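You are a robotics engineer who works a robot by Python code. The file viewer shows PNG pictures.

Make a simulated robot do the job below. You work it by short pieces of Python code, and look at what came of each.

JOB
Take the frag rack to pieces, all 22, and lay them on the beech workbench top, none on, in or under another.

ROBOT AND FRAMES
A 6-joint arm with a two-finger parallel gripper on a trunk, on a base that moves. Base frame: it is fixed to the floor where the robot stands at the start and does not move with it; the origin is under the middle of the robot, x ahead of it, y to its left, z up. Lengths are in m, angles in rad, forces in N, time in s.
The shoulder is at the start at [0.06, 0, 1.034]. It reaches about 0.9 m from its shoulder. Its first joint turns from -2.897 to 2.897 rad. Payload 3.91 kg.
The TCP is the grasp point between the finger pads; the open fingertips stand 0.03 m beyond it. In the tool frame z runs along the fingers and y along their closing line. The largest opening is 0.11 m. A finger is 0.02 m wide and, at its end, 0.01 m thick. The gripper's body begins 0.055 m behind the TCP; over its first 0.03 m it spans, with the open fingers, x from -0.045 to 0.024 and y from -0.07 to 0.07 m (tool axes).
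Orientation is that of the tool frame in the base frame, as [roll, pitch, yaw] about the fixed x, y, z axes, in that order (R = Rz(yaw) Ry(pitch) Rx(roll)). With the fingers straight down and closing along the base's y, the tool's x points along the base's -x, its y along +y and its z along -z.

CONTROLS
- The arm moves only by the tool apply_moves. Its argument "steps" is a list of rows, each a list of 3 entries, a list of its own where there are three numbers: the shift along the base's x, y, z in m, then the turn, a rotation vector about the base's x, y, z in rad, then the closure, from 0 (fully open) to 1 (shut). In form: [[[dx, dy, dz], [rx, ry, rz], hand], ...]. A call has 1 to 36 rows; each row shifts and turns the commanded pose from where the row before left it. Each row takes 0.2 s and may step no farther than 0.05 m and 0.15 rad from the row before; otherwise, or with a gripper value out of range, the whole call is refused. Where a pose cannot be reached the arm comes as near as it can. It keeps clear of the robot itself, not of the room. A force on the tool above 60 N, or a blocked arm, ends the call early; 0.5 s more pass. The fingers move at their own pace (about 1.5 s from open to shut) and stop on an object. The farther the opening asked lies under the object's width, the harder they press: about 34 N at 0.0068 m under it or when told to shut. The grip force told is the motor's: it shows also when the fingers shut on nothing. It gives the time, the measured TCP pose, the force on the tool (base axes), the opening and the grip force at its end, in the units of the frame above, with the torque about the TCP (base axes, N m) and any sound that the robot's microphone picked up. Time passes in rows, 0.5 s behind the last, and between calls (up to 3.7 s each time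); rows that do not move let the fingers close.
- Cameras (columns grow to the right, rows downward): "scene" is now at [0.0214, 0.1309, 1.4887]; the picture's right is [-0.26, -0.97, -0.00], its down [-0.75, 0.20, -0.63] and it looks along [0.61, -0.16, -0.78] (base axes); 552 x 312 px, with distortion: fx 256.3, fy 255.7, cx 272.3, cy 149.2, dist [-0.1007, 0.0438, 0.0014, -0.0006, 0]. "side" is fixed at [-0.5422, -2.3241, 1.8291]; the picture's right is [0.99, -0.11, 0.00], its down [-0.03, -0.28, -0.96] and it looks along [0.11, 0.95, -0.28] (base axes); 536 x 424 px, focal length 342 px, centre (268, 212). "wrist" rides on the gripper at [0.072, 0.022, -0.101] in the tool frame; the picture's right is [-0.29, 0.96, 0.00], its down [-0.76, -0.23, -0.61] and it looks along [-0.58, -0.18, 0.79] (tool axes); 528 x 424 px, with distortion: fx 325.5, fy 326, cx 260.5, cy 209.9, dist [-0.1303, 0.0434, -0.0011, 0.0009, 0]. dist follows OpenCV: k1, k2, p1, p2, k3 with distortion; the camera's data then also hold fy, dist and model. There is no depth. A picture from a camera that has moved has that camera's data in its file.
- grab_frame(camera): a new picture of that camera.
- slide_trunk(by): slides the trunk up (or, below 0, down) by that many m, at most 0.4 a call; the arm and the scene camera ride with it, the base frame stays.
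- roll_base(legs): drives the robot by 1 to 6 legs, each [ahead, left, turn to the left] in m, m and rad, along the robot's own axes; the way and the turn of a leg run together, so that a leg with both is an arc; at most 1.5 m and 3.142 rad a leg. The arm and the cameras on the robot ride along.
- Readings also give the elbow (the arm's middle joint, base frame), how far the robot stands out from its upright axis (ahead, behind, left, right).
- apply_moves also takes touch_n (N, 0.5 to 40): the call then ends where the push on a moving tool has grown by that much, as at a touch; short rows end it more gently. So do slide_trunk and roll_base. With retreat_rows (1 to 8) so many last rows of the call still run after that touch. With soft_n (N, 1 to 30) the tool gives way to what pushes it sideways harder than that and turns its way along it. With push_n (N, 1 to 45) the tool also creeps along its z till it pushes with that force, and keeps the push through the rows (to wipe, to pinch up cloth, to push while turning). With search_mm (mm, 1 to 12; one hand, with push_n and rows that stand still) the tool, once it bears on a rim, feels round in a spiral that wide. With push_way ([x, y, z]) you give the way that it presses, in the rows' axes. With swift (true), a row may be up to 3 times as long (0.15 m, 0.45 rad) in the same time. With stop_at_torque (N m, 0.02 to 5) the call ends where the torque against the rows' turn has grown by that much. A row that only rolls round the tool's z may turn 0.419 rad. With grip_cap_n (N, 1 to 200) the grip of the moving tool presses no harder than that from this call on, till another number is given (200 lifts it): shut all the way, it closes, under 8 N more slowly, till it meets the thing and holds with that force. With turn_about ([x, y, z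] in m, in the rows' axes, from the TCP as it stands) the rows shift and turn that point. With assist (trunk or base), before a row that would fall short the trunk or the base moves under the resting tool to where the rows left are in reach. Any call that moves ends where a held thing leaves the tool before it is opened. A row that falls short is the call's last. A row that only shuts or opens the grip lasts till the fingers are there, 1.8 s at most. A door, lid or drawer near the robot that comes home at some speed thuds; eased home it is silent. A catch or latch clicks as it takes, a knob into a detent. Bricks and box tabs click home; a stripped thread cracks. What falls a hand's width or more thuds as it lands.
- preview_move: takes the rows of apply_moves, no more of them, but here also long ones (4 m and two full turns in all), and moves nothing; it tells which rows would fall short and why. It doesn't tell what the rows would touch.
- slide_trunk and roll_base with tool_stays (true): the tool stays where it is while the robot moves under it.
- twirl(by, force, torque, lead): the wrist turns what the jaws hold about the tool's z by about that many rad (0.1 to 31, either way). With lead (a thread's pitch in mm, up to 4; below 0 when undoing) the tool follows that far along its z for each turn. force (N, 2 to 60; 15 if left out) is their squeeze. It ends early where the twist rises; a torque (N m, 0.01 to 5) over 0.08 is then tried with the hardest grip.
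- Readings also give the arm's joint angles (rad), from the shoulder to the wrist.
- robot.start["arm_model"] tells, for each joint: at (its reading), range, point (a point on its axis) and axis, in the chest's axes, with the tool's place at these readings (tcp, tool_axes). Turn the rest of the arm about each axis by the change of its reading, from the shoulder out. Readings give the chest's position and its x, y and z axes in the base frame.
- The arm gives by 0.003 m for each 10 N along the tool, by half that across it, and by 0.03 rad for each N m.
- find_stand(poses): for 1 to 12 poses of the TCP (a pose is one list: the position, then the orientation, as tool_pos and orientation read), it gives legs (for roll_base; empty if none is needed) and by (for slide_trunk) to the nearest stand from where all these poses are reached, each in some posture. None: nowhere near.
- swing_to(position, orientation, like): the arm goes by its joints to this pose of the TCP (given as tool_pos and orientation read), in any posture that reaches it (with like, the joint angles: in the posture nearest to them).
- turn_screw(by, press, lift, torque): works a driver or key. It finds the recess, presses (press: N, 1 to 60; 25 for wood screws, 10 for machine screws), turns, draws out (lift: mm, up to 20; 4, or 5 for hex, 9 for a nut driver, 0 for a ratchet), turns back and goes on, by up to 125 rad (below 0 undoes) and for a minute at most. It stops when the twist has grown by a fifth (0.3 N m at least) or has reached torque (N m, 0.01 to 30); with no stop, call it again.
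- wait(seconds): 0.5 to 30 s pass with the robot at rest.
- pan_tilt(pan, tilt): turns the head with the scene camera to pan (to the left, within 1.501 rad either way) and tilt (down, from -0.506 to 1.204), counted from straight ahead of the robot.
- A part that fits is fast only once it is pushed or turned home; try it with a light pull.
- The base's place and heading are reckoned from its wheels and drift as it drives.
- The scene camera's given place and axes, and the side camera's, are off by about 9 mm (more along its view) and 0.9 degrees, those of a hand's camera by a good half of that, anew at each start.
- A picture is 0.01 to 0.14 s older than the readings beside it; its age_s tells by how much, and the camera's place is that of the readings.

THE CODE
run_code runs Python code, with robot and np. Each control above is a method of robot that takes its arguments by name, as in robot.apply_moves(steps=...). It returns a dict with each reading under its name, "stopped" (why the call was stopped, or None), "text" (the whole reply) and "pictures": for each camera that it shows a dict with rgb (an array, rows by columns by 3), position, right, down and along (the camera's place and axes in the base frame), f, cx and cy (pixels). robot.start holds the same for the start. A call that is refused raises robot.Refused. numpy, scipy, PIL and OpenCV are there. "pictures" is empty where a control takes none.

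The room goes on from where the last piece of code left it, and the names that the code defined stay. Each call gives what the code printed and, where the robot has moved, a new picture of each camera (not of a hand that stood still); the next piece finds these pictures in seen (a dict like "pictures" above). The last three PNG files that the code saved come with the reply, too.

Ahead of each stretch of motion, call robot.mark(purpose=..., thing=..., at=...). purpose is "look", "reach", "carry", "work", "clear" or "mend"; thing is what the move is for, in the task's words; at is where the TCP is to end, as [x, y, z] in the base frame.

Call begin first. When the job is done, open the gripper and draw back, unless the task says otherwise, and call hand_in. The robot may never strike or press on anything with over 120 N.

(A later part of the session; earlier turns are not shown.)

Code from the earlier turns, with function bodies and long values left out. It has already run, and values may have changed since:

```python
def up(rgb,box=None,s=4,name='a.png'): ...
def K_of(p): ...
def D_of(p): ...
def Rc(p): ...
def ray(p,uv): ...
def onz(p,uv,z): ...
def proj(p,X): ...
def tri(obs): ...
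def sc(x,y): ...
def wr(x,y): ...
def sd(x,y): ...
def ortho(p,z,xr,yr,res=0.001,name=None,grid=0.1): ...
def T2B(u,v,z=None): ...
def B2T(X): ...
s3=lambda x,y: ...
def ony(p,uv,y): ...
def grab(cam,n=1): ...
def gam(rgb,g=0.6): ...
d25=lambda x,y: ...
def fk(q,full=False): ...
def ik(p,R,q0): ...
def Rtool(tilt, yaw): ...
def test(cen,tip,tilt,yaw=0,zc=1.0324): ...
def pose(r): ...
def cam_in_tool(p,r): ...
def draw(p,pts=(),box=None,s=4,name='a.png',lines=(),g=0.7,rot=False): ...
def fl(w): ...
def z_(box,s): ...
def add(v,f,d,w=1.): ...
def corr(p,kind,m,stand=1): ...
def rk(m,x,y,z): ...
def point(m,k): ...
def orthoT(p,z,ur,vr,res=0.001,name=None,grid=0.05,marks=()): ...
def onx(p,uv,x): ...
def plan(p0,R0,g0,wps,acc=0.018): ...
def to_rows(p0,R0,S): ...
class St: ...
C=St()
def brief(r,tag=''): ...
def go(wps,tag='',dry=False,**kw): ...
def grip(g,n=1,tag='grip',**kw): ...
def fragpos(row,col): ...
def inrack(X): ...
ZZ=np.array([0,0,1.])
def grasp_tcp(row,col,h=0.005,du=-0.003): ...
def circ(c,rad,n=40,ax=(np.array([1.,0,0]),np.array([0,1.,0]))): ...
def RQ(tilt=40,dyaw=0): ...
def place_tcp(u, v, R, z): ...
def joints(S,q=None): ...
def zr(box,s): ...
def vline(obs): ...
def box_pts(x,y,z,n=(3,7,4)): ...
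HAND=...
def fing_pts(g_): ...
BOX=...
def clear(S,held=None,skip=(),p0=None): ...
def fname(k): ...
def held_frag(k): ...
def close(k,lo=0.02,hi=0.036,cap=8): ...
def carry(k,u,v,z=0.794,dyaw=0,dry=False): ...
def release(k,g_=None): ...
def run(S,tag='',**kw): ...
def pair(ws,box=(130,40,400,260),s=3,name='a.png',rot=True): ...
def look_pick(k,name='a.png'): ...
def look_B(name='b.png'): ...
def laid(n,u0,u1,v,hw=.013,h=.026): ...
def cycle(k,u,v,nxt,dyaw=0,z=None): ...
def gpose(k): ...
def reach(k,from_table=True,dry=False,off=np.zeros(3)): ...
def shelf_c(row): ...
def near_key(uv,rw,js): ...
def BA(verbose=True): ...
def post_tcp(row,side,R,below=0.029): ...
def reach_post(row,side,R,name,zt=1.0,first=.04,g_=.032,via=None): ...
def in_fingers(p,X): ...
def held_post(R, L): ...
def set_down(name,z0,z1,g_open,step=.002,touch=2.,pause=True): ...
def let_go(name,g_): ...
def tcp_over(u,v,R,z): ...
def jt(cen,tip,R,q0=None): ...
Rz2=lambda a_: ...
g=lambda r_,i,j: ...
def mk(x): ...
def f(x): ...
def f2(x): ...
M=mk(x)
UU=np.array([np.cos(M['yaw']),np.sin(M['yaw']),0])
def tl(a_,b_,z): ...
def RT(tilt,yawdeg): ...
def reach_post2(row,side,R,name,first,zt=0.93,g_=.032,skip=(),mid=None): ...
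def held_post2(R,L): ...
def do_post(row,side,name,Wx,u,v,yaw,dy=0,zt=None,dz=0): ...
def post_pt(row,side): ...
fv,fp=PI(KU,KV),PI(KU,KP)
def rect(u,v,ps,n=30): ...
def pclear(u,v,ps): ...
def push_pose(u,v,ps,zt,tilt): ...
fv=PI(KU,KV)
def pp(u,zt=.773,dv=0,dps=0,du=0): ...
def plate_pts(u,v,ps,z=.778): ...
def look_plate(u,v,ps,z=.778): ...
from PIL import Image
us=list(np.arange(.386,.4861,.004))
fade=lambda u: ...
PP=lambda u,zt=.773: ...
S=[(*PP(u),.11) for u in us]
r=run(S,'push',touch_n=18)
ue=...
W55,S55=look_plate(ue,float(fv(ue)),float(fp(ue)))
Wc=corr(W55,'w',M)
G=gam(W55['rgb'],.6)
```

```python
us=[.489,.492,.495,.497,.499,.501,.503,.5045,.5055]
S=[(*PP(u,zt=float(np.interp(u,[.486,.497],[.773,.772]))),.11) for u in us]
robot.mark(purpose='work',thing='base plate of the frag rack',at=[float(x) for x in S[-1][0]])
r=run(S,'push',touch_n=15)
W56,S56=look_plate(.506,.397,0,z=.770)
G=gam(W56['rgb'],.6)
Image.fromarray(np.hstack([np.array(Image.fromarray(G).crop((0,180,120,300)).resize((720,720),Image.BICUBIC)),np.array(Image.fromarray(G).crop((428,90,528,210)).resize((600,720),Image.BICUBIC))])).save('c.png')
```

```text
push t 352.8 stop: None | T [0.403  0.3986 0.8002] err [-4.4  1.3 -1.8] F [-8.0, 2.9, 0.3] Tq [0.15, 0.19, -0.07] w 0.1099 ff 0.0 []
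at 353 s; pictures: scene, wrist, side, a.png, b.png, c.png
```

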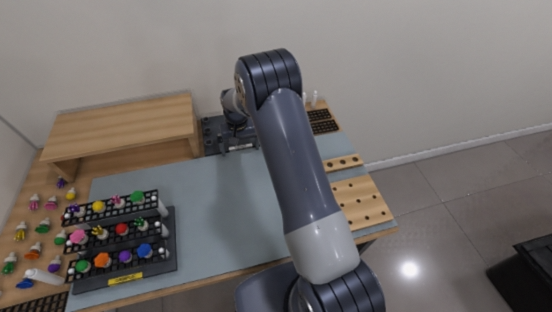

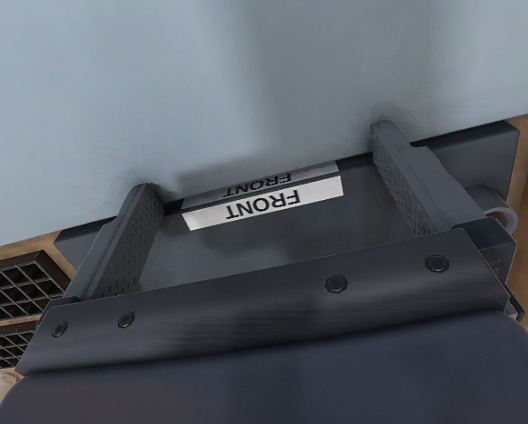

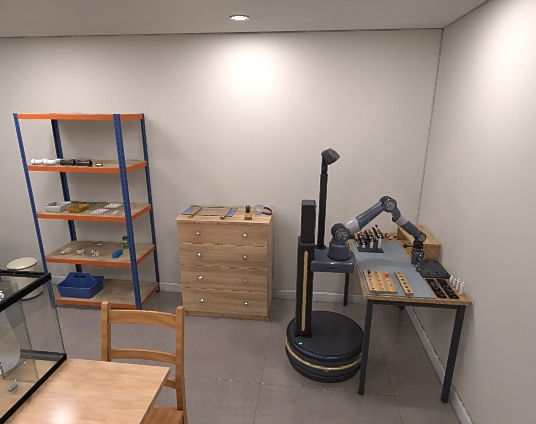

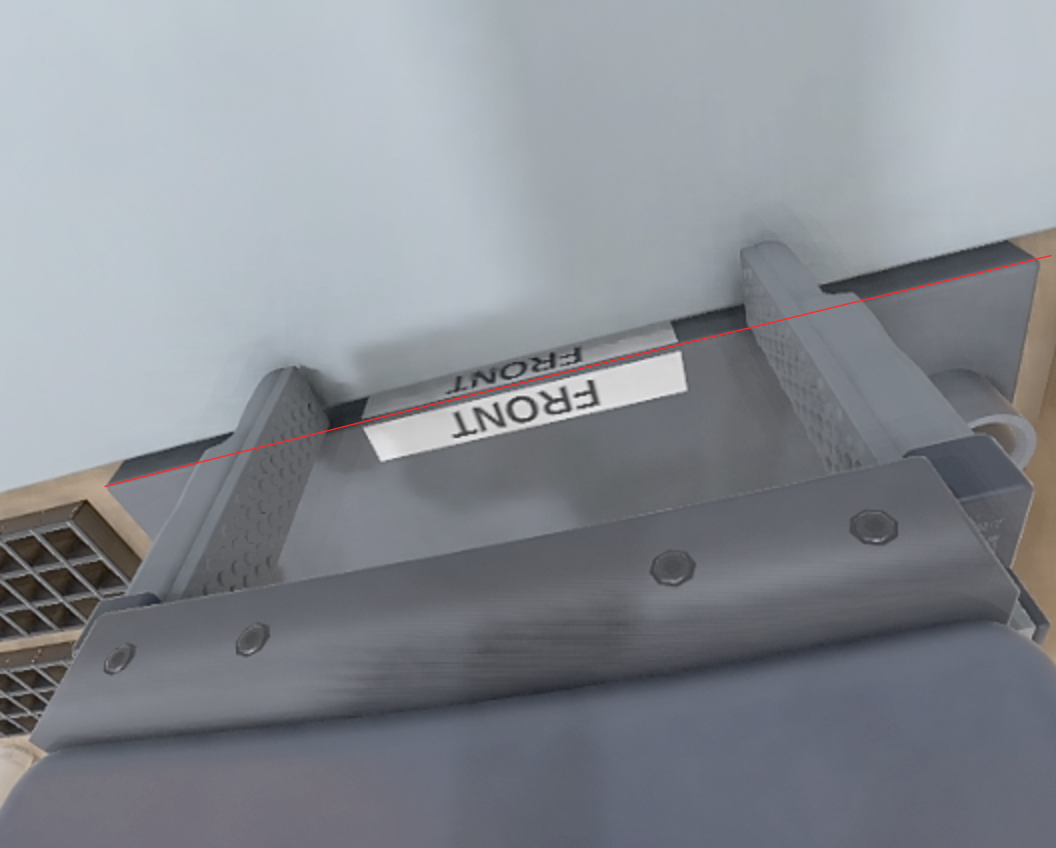

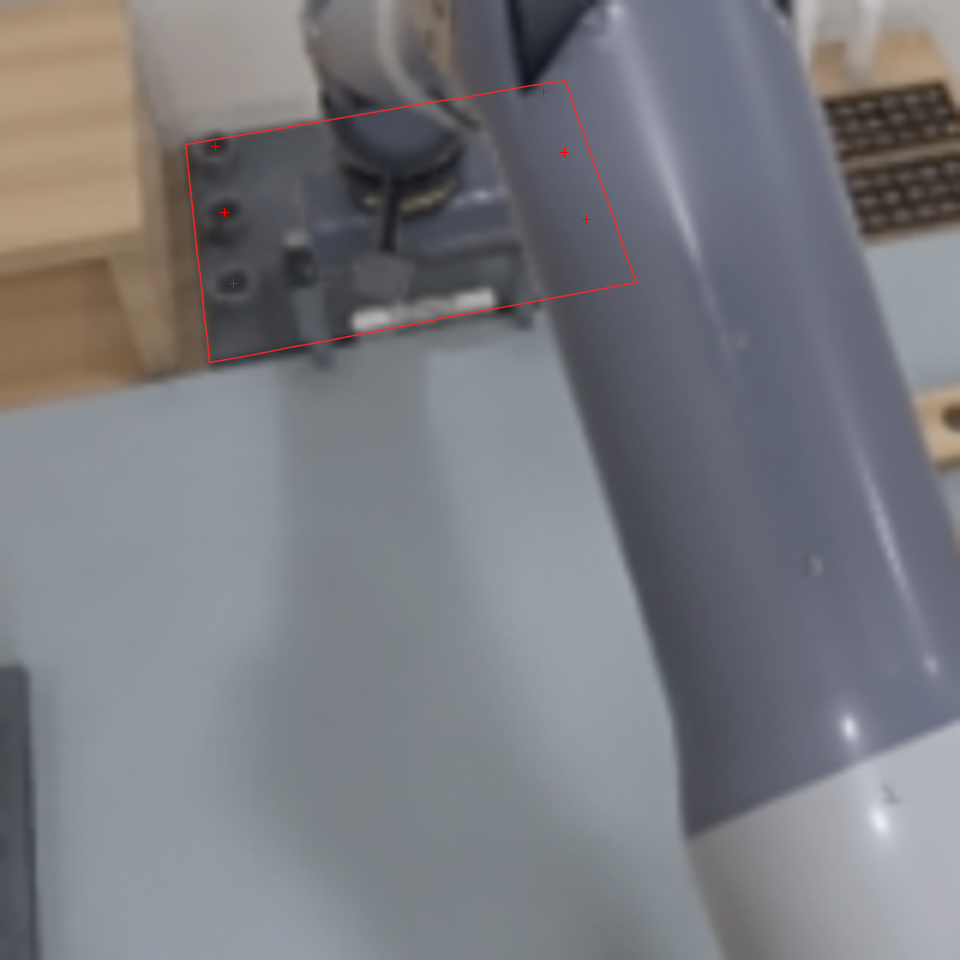

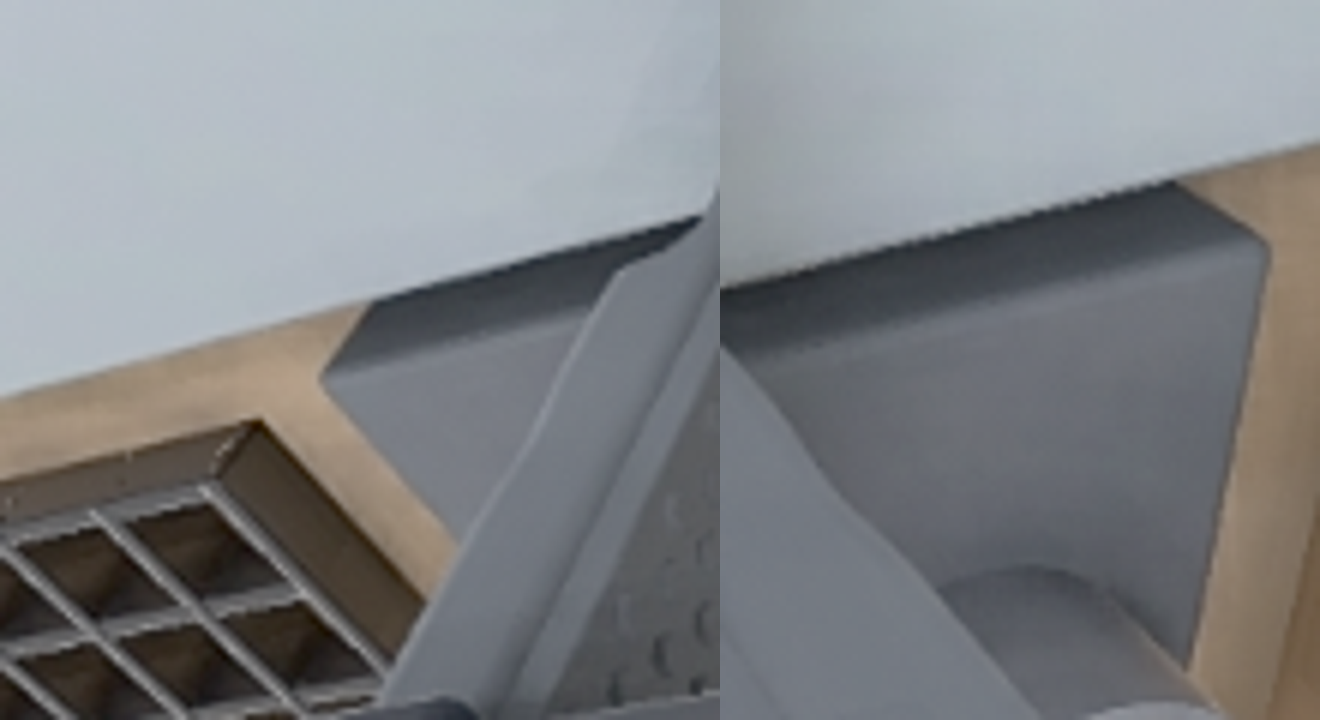

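```python
for t in (-25,25): print(t,(RT(t,0)[:,2]@UU))
tl=25 if RT(25,0)[:,2]@UU>0 else -25
pe=T2B(.27,.37,.96)
wps=[dict(p=C.p-.02*UU+.012*ZZ,v=.02,b=.012),dict(p=C.p-.05*UU+.06*ZZ,b=.03),dict(p=pe,R=RT(tl,0))]
S=plan(C.p,C.R,C.g,wps)
clear(S,skip=('mat','plate','so0-1', 'so0+1', 'so1-1', 'so1+1', 'so2-1', 'so2+1'))
print(robot.preview_move(steps=to_rows(C.p,C.R,S))['text'])
print(joints(S)[[0,len(S)//2,-1]].round(2))
print([B2T(s[0]).round(3).tolist() for s in S])
```

```text
-25 -0.4226182617406995
25 0.4226182617406995
rows 8 clear mm [('riser', 66), ('riserlegs', 71), ('strip', 84), ('Lsh1', 93), ('Lsh0', 119)]
every row is in reach
[[-0.13  1.04  1.2   0.    0.9   0.15  0.  ]
 [-0.15  0.55  1.73 -0.07  0.6   0.22  0.  ]
 [-0.15  0.34  1.94 -0.16  0.43  0.3   0.  ]]
[[0.398, 0.398, 0.808], [0.379, 0.398, 0.828], [0.356, 0.397, 0.862], [0.33, 0.39, 0.893], [0.306, 0.382, 0.92], [0.287, 0.375, 0.941], [0.275, 0.372, 0.954], [0.27, 0.37, 0.96]]
at 353 s; pictures: scene, wrist, side
```

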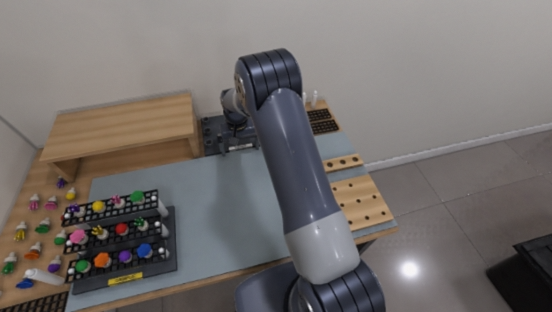

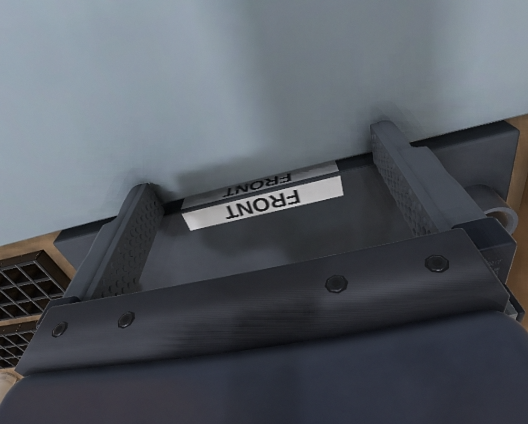

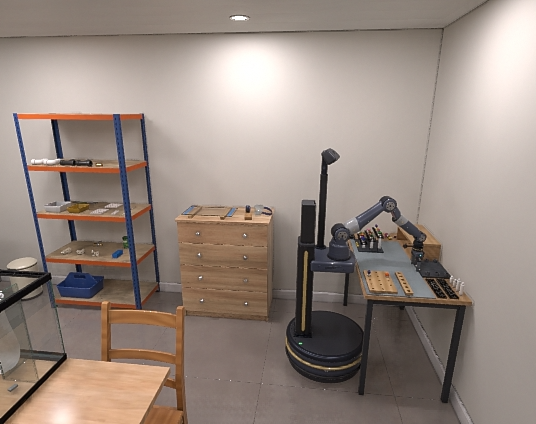

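```python
p0,R0=pose(C.r)
def cam_at(p,R):
    w=dict(W56);Rm=R@R0.T
    w['position']=p+Rm@(np.array(W56['position'])-p0)
    for k in('right','down','along'): w[k]=Rm@np.array(W56[k])
    return w
pts=np.array([T2B(.412,.527,.775),T2B(.602,.527,.775),T2B(.602,.267,.775),T2B(.412,.267,.775),T2B(.574,.207,.82),T2B(.574,.06,.84),T2B(.423,.005,.77)])
for (u,v,z,t) in [(.27,.37,.96,25),(.33,.33,1.0,30),(.36,.30,1.02,25),(.34,.30,1.0,35)]:
    pe=T2B(u,v,z);w=cam_at(pe,RT(t,0))
    S=plan(C.p,C.R,C.g,[dict(p=C.p-.02*UU+.012*ZZ,v=.02,b=.012),dict(p=C.p-.04*UU+.07*ZZ,b=.03),dict(p=pe,R=RT(t,0))])
    print((u,v,z,t),proj(w,pts).round().tolist(),joints(S)[-1].round(2))
```

```text
(0.27, 0.37, 0.96, 25) [[426.0, 73.0], [405.0, 173.0], [240.0, 213.0], [185.0, 140.0], [199.0, 241.0], [115.0, 271.0], [17.0, 198.0]] [-0.15  0.34  1.94 -0.16  0.43  0.3   0.  ]
(0.33, 0.33, 1.0, 30) [[467.0, -47.0], [425.0, 98.0], [244.0, 146.0], [186.0, 42.0], [200.0, 174.0], [109.0, 212.0], [-6.0, 125.0]] [-0.02  0.37  1.78 -0.04  0.47  0.07  0.  ]
(0.36, 0.3, 1.02, 25) [[502.0, -82.0], [449.0, 89.0], [262.0, 138.0], [211.0, 15.0], [217.0, 163.0], [119.0, 203.0], [8.0, 104.0]] [ 0.06  0.43  1.59  0.03  0.69 -0.06  0.  ]
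(0.34, 0.3, 1.0, 35) [[523.0, -113.0], [446.0, 64.0], [256.0, 115.0], [202.0, 1.0], [212.0, 146.0], [116.0, 188.0], [-11.0, 97.0]] [ 0.06  0.37  1.81  0.08  0.35 -0.11  0.  ]
at 353 s; pictures: none, as the robot has not moved
```

```python
pe=T2B(.29,.34,.97)
S=plan(C.p,C.R,C.g,[dict(p=C.p-.02*UU+.012*ZZ,v=.02,b=.012),dict(p=C.p-.045*UU+.065*ZZ,b=.03),dict(p=pe,R=RT(25,0))])
d=clear(S,skip=('mat','plate','so0-1', 'so0+1', 'so1-1', 'so1+1', 'so2-1', 'so2+1'))
pv=robot.preview_move(steps=to_rows(C.p,C.R,S))['text'];print(pv)
assert d>.04 and 'every row' in pv
robot.mark(purpose='clear',thing='base plate of the frag rack',at=[float(x) for x in pe])
r=run(S,'back')
W57=grab('wrist',4);S57=grab('scene',10);D57=grab('side',8)
Image.fromarray(gam(W57['rgb'],.7)).resize((1320,1060),Image.LANCZOS).save('a.png')
Image.fromarray(S57['rgb']).crop((0,70,420,312)).resize((1470,847),Image.LANCZOS).save('b.png')
Image.fromarray(D57['rgb']).crop((345,215,475,305)).resize((1300,900),Image.BICUBIC).save('c.png')
```

```text
rows 8 clear mm [('riser', 66), ('riserlegs', 71), ('strip', 88), ('Lsh1', 93), ('Lsh0', 119)]
every row is in reach
back t 354.9 stop: None | T [0.2887 0.3402 0.9698] err [-1.2  0.5 -0.2] F [-0.2, 0.0, 0.2] Tq [-0.03, 0.03, -0.01] w 0.1099 ff 0.1 []
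at 355 s; pictures: scene, wrist, side, a.png, b.png, c.png
```

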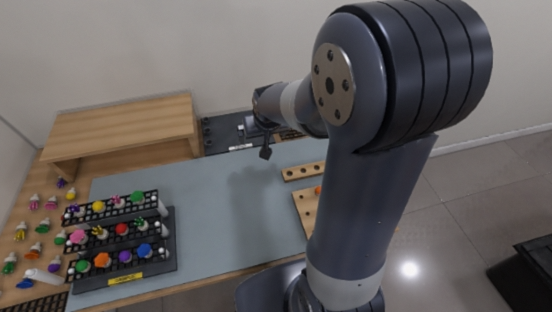

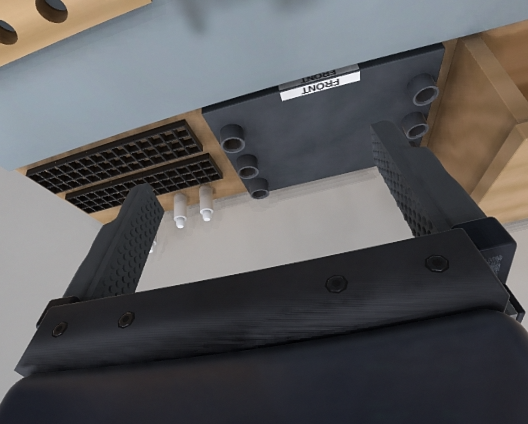

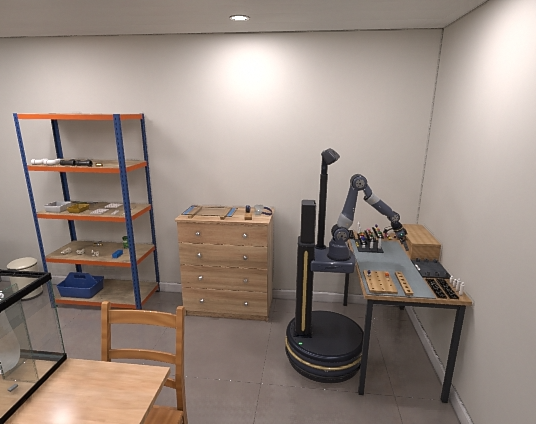

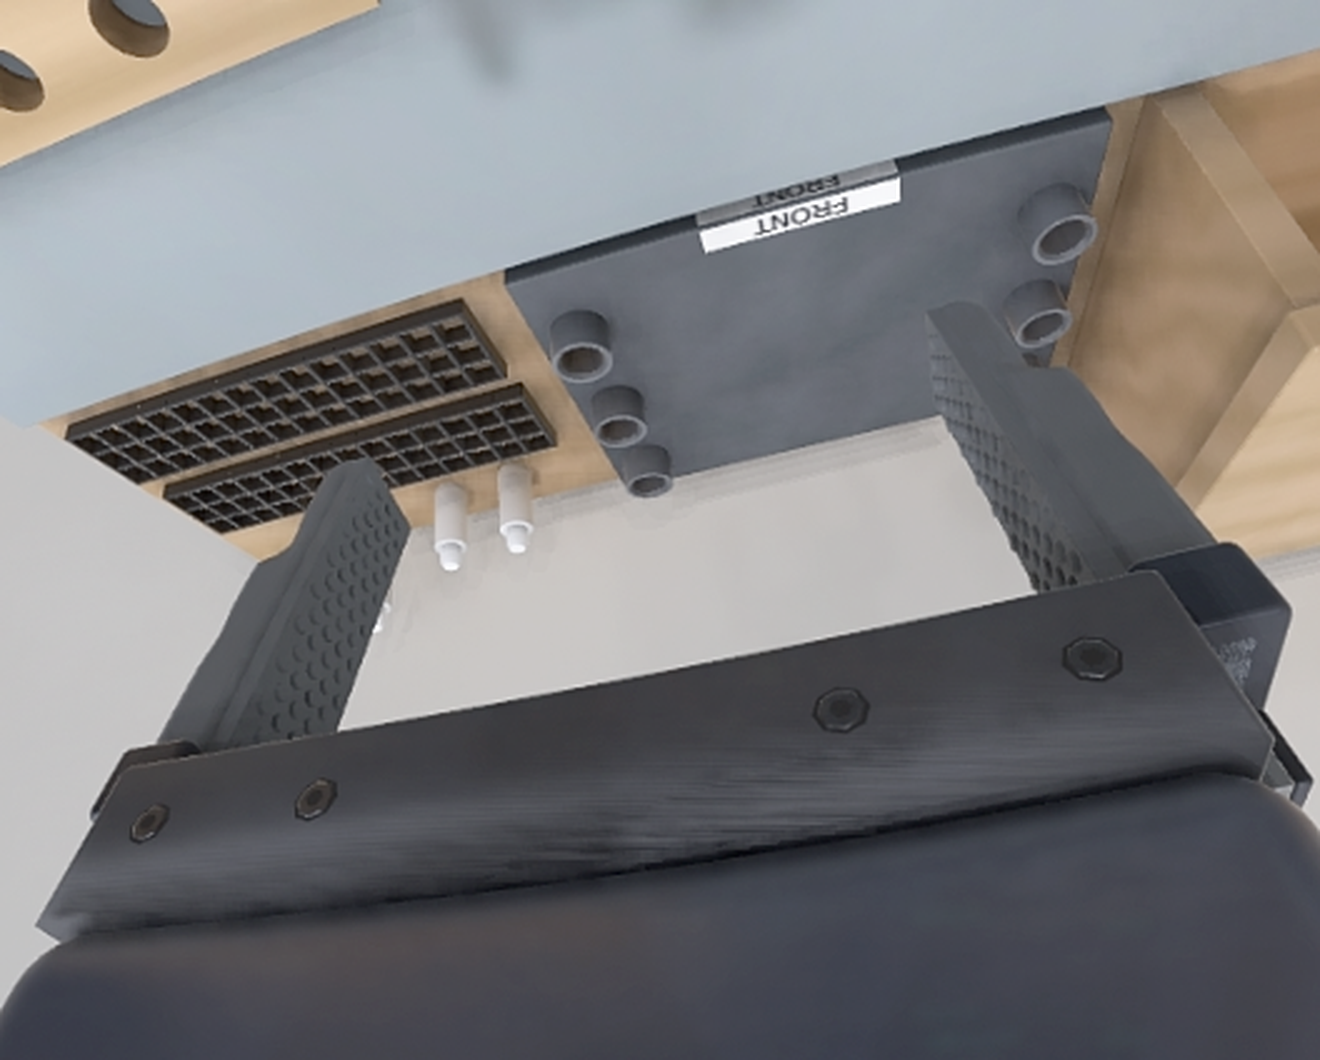

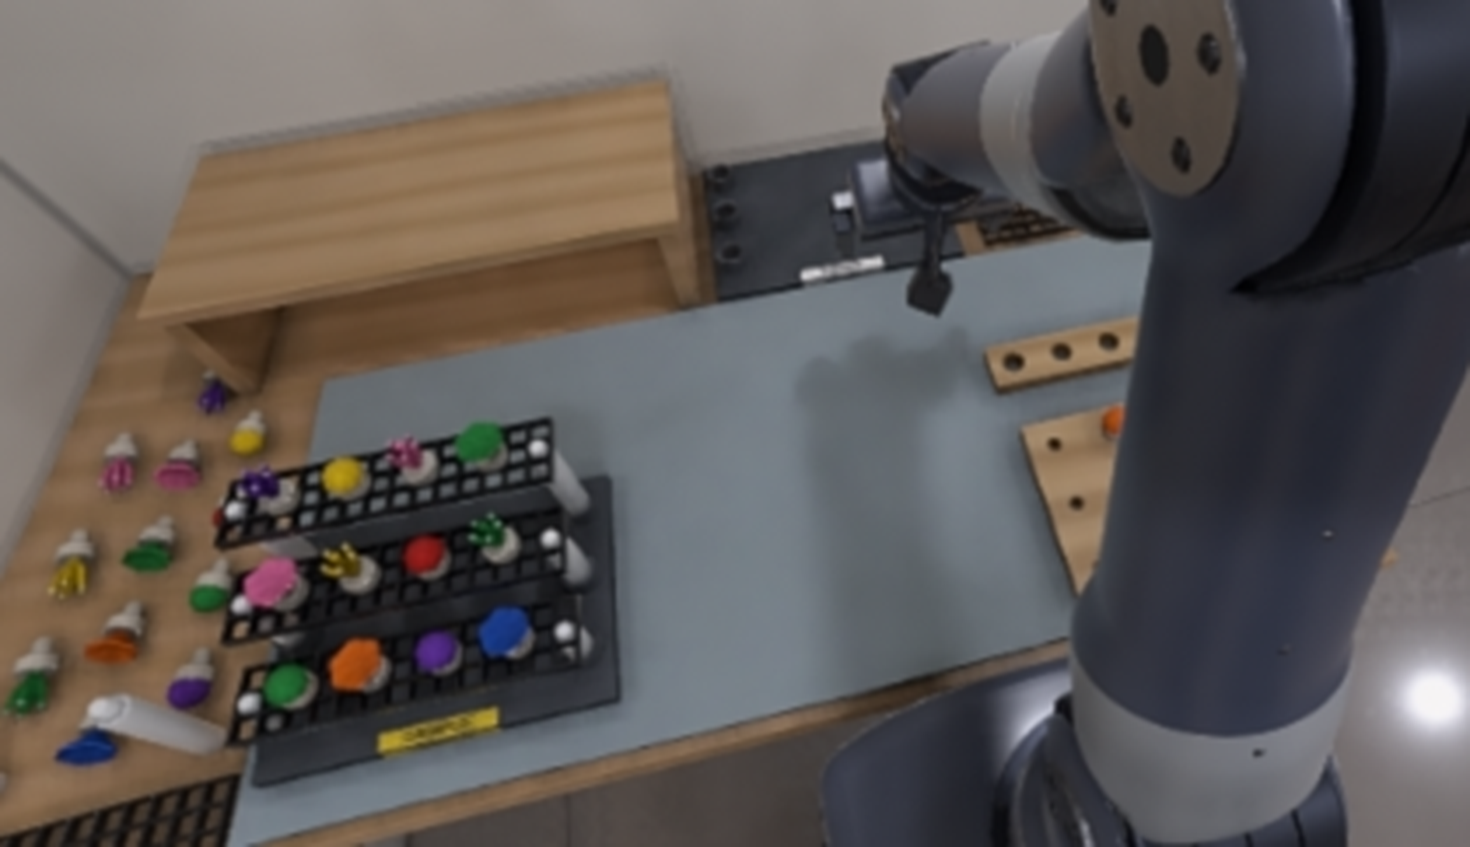

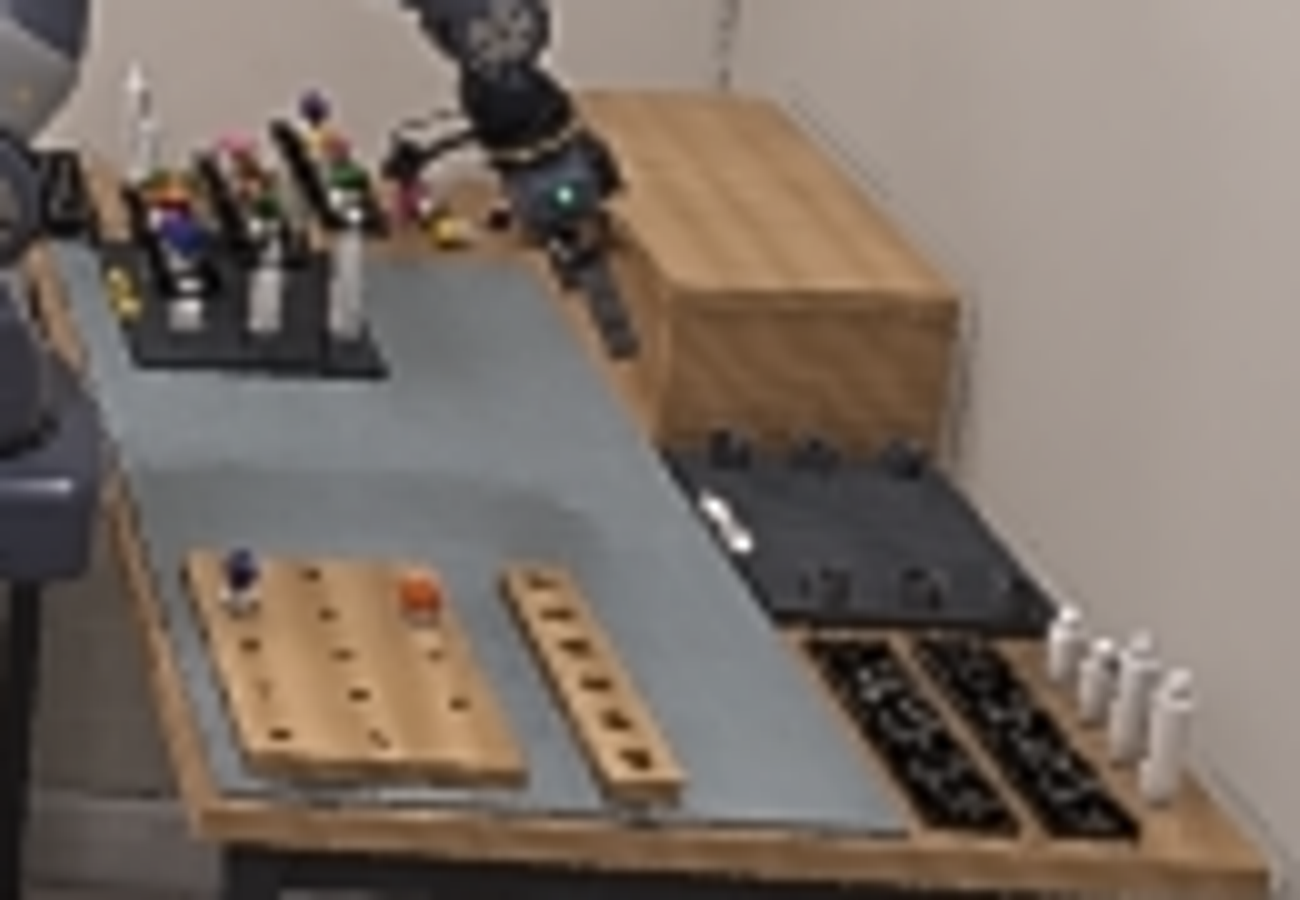

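Request:
hand_in()

```text
Handed in.
```

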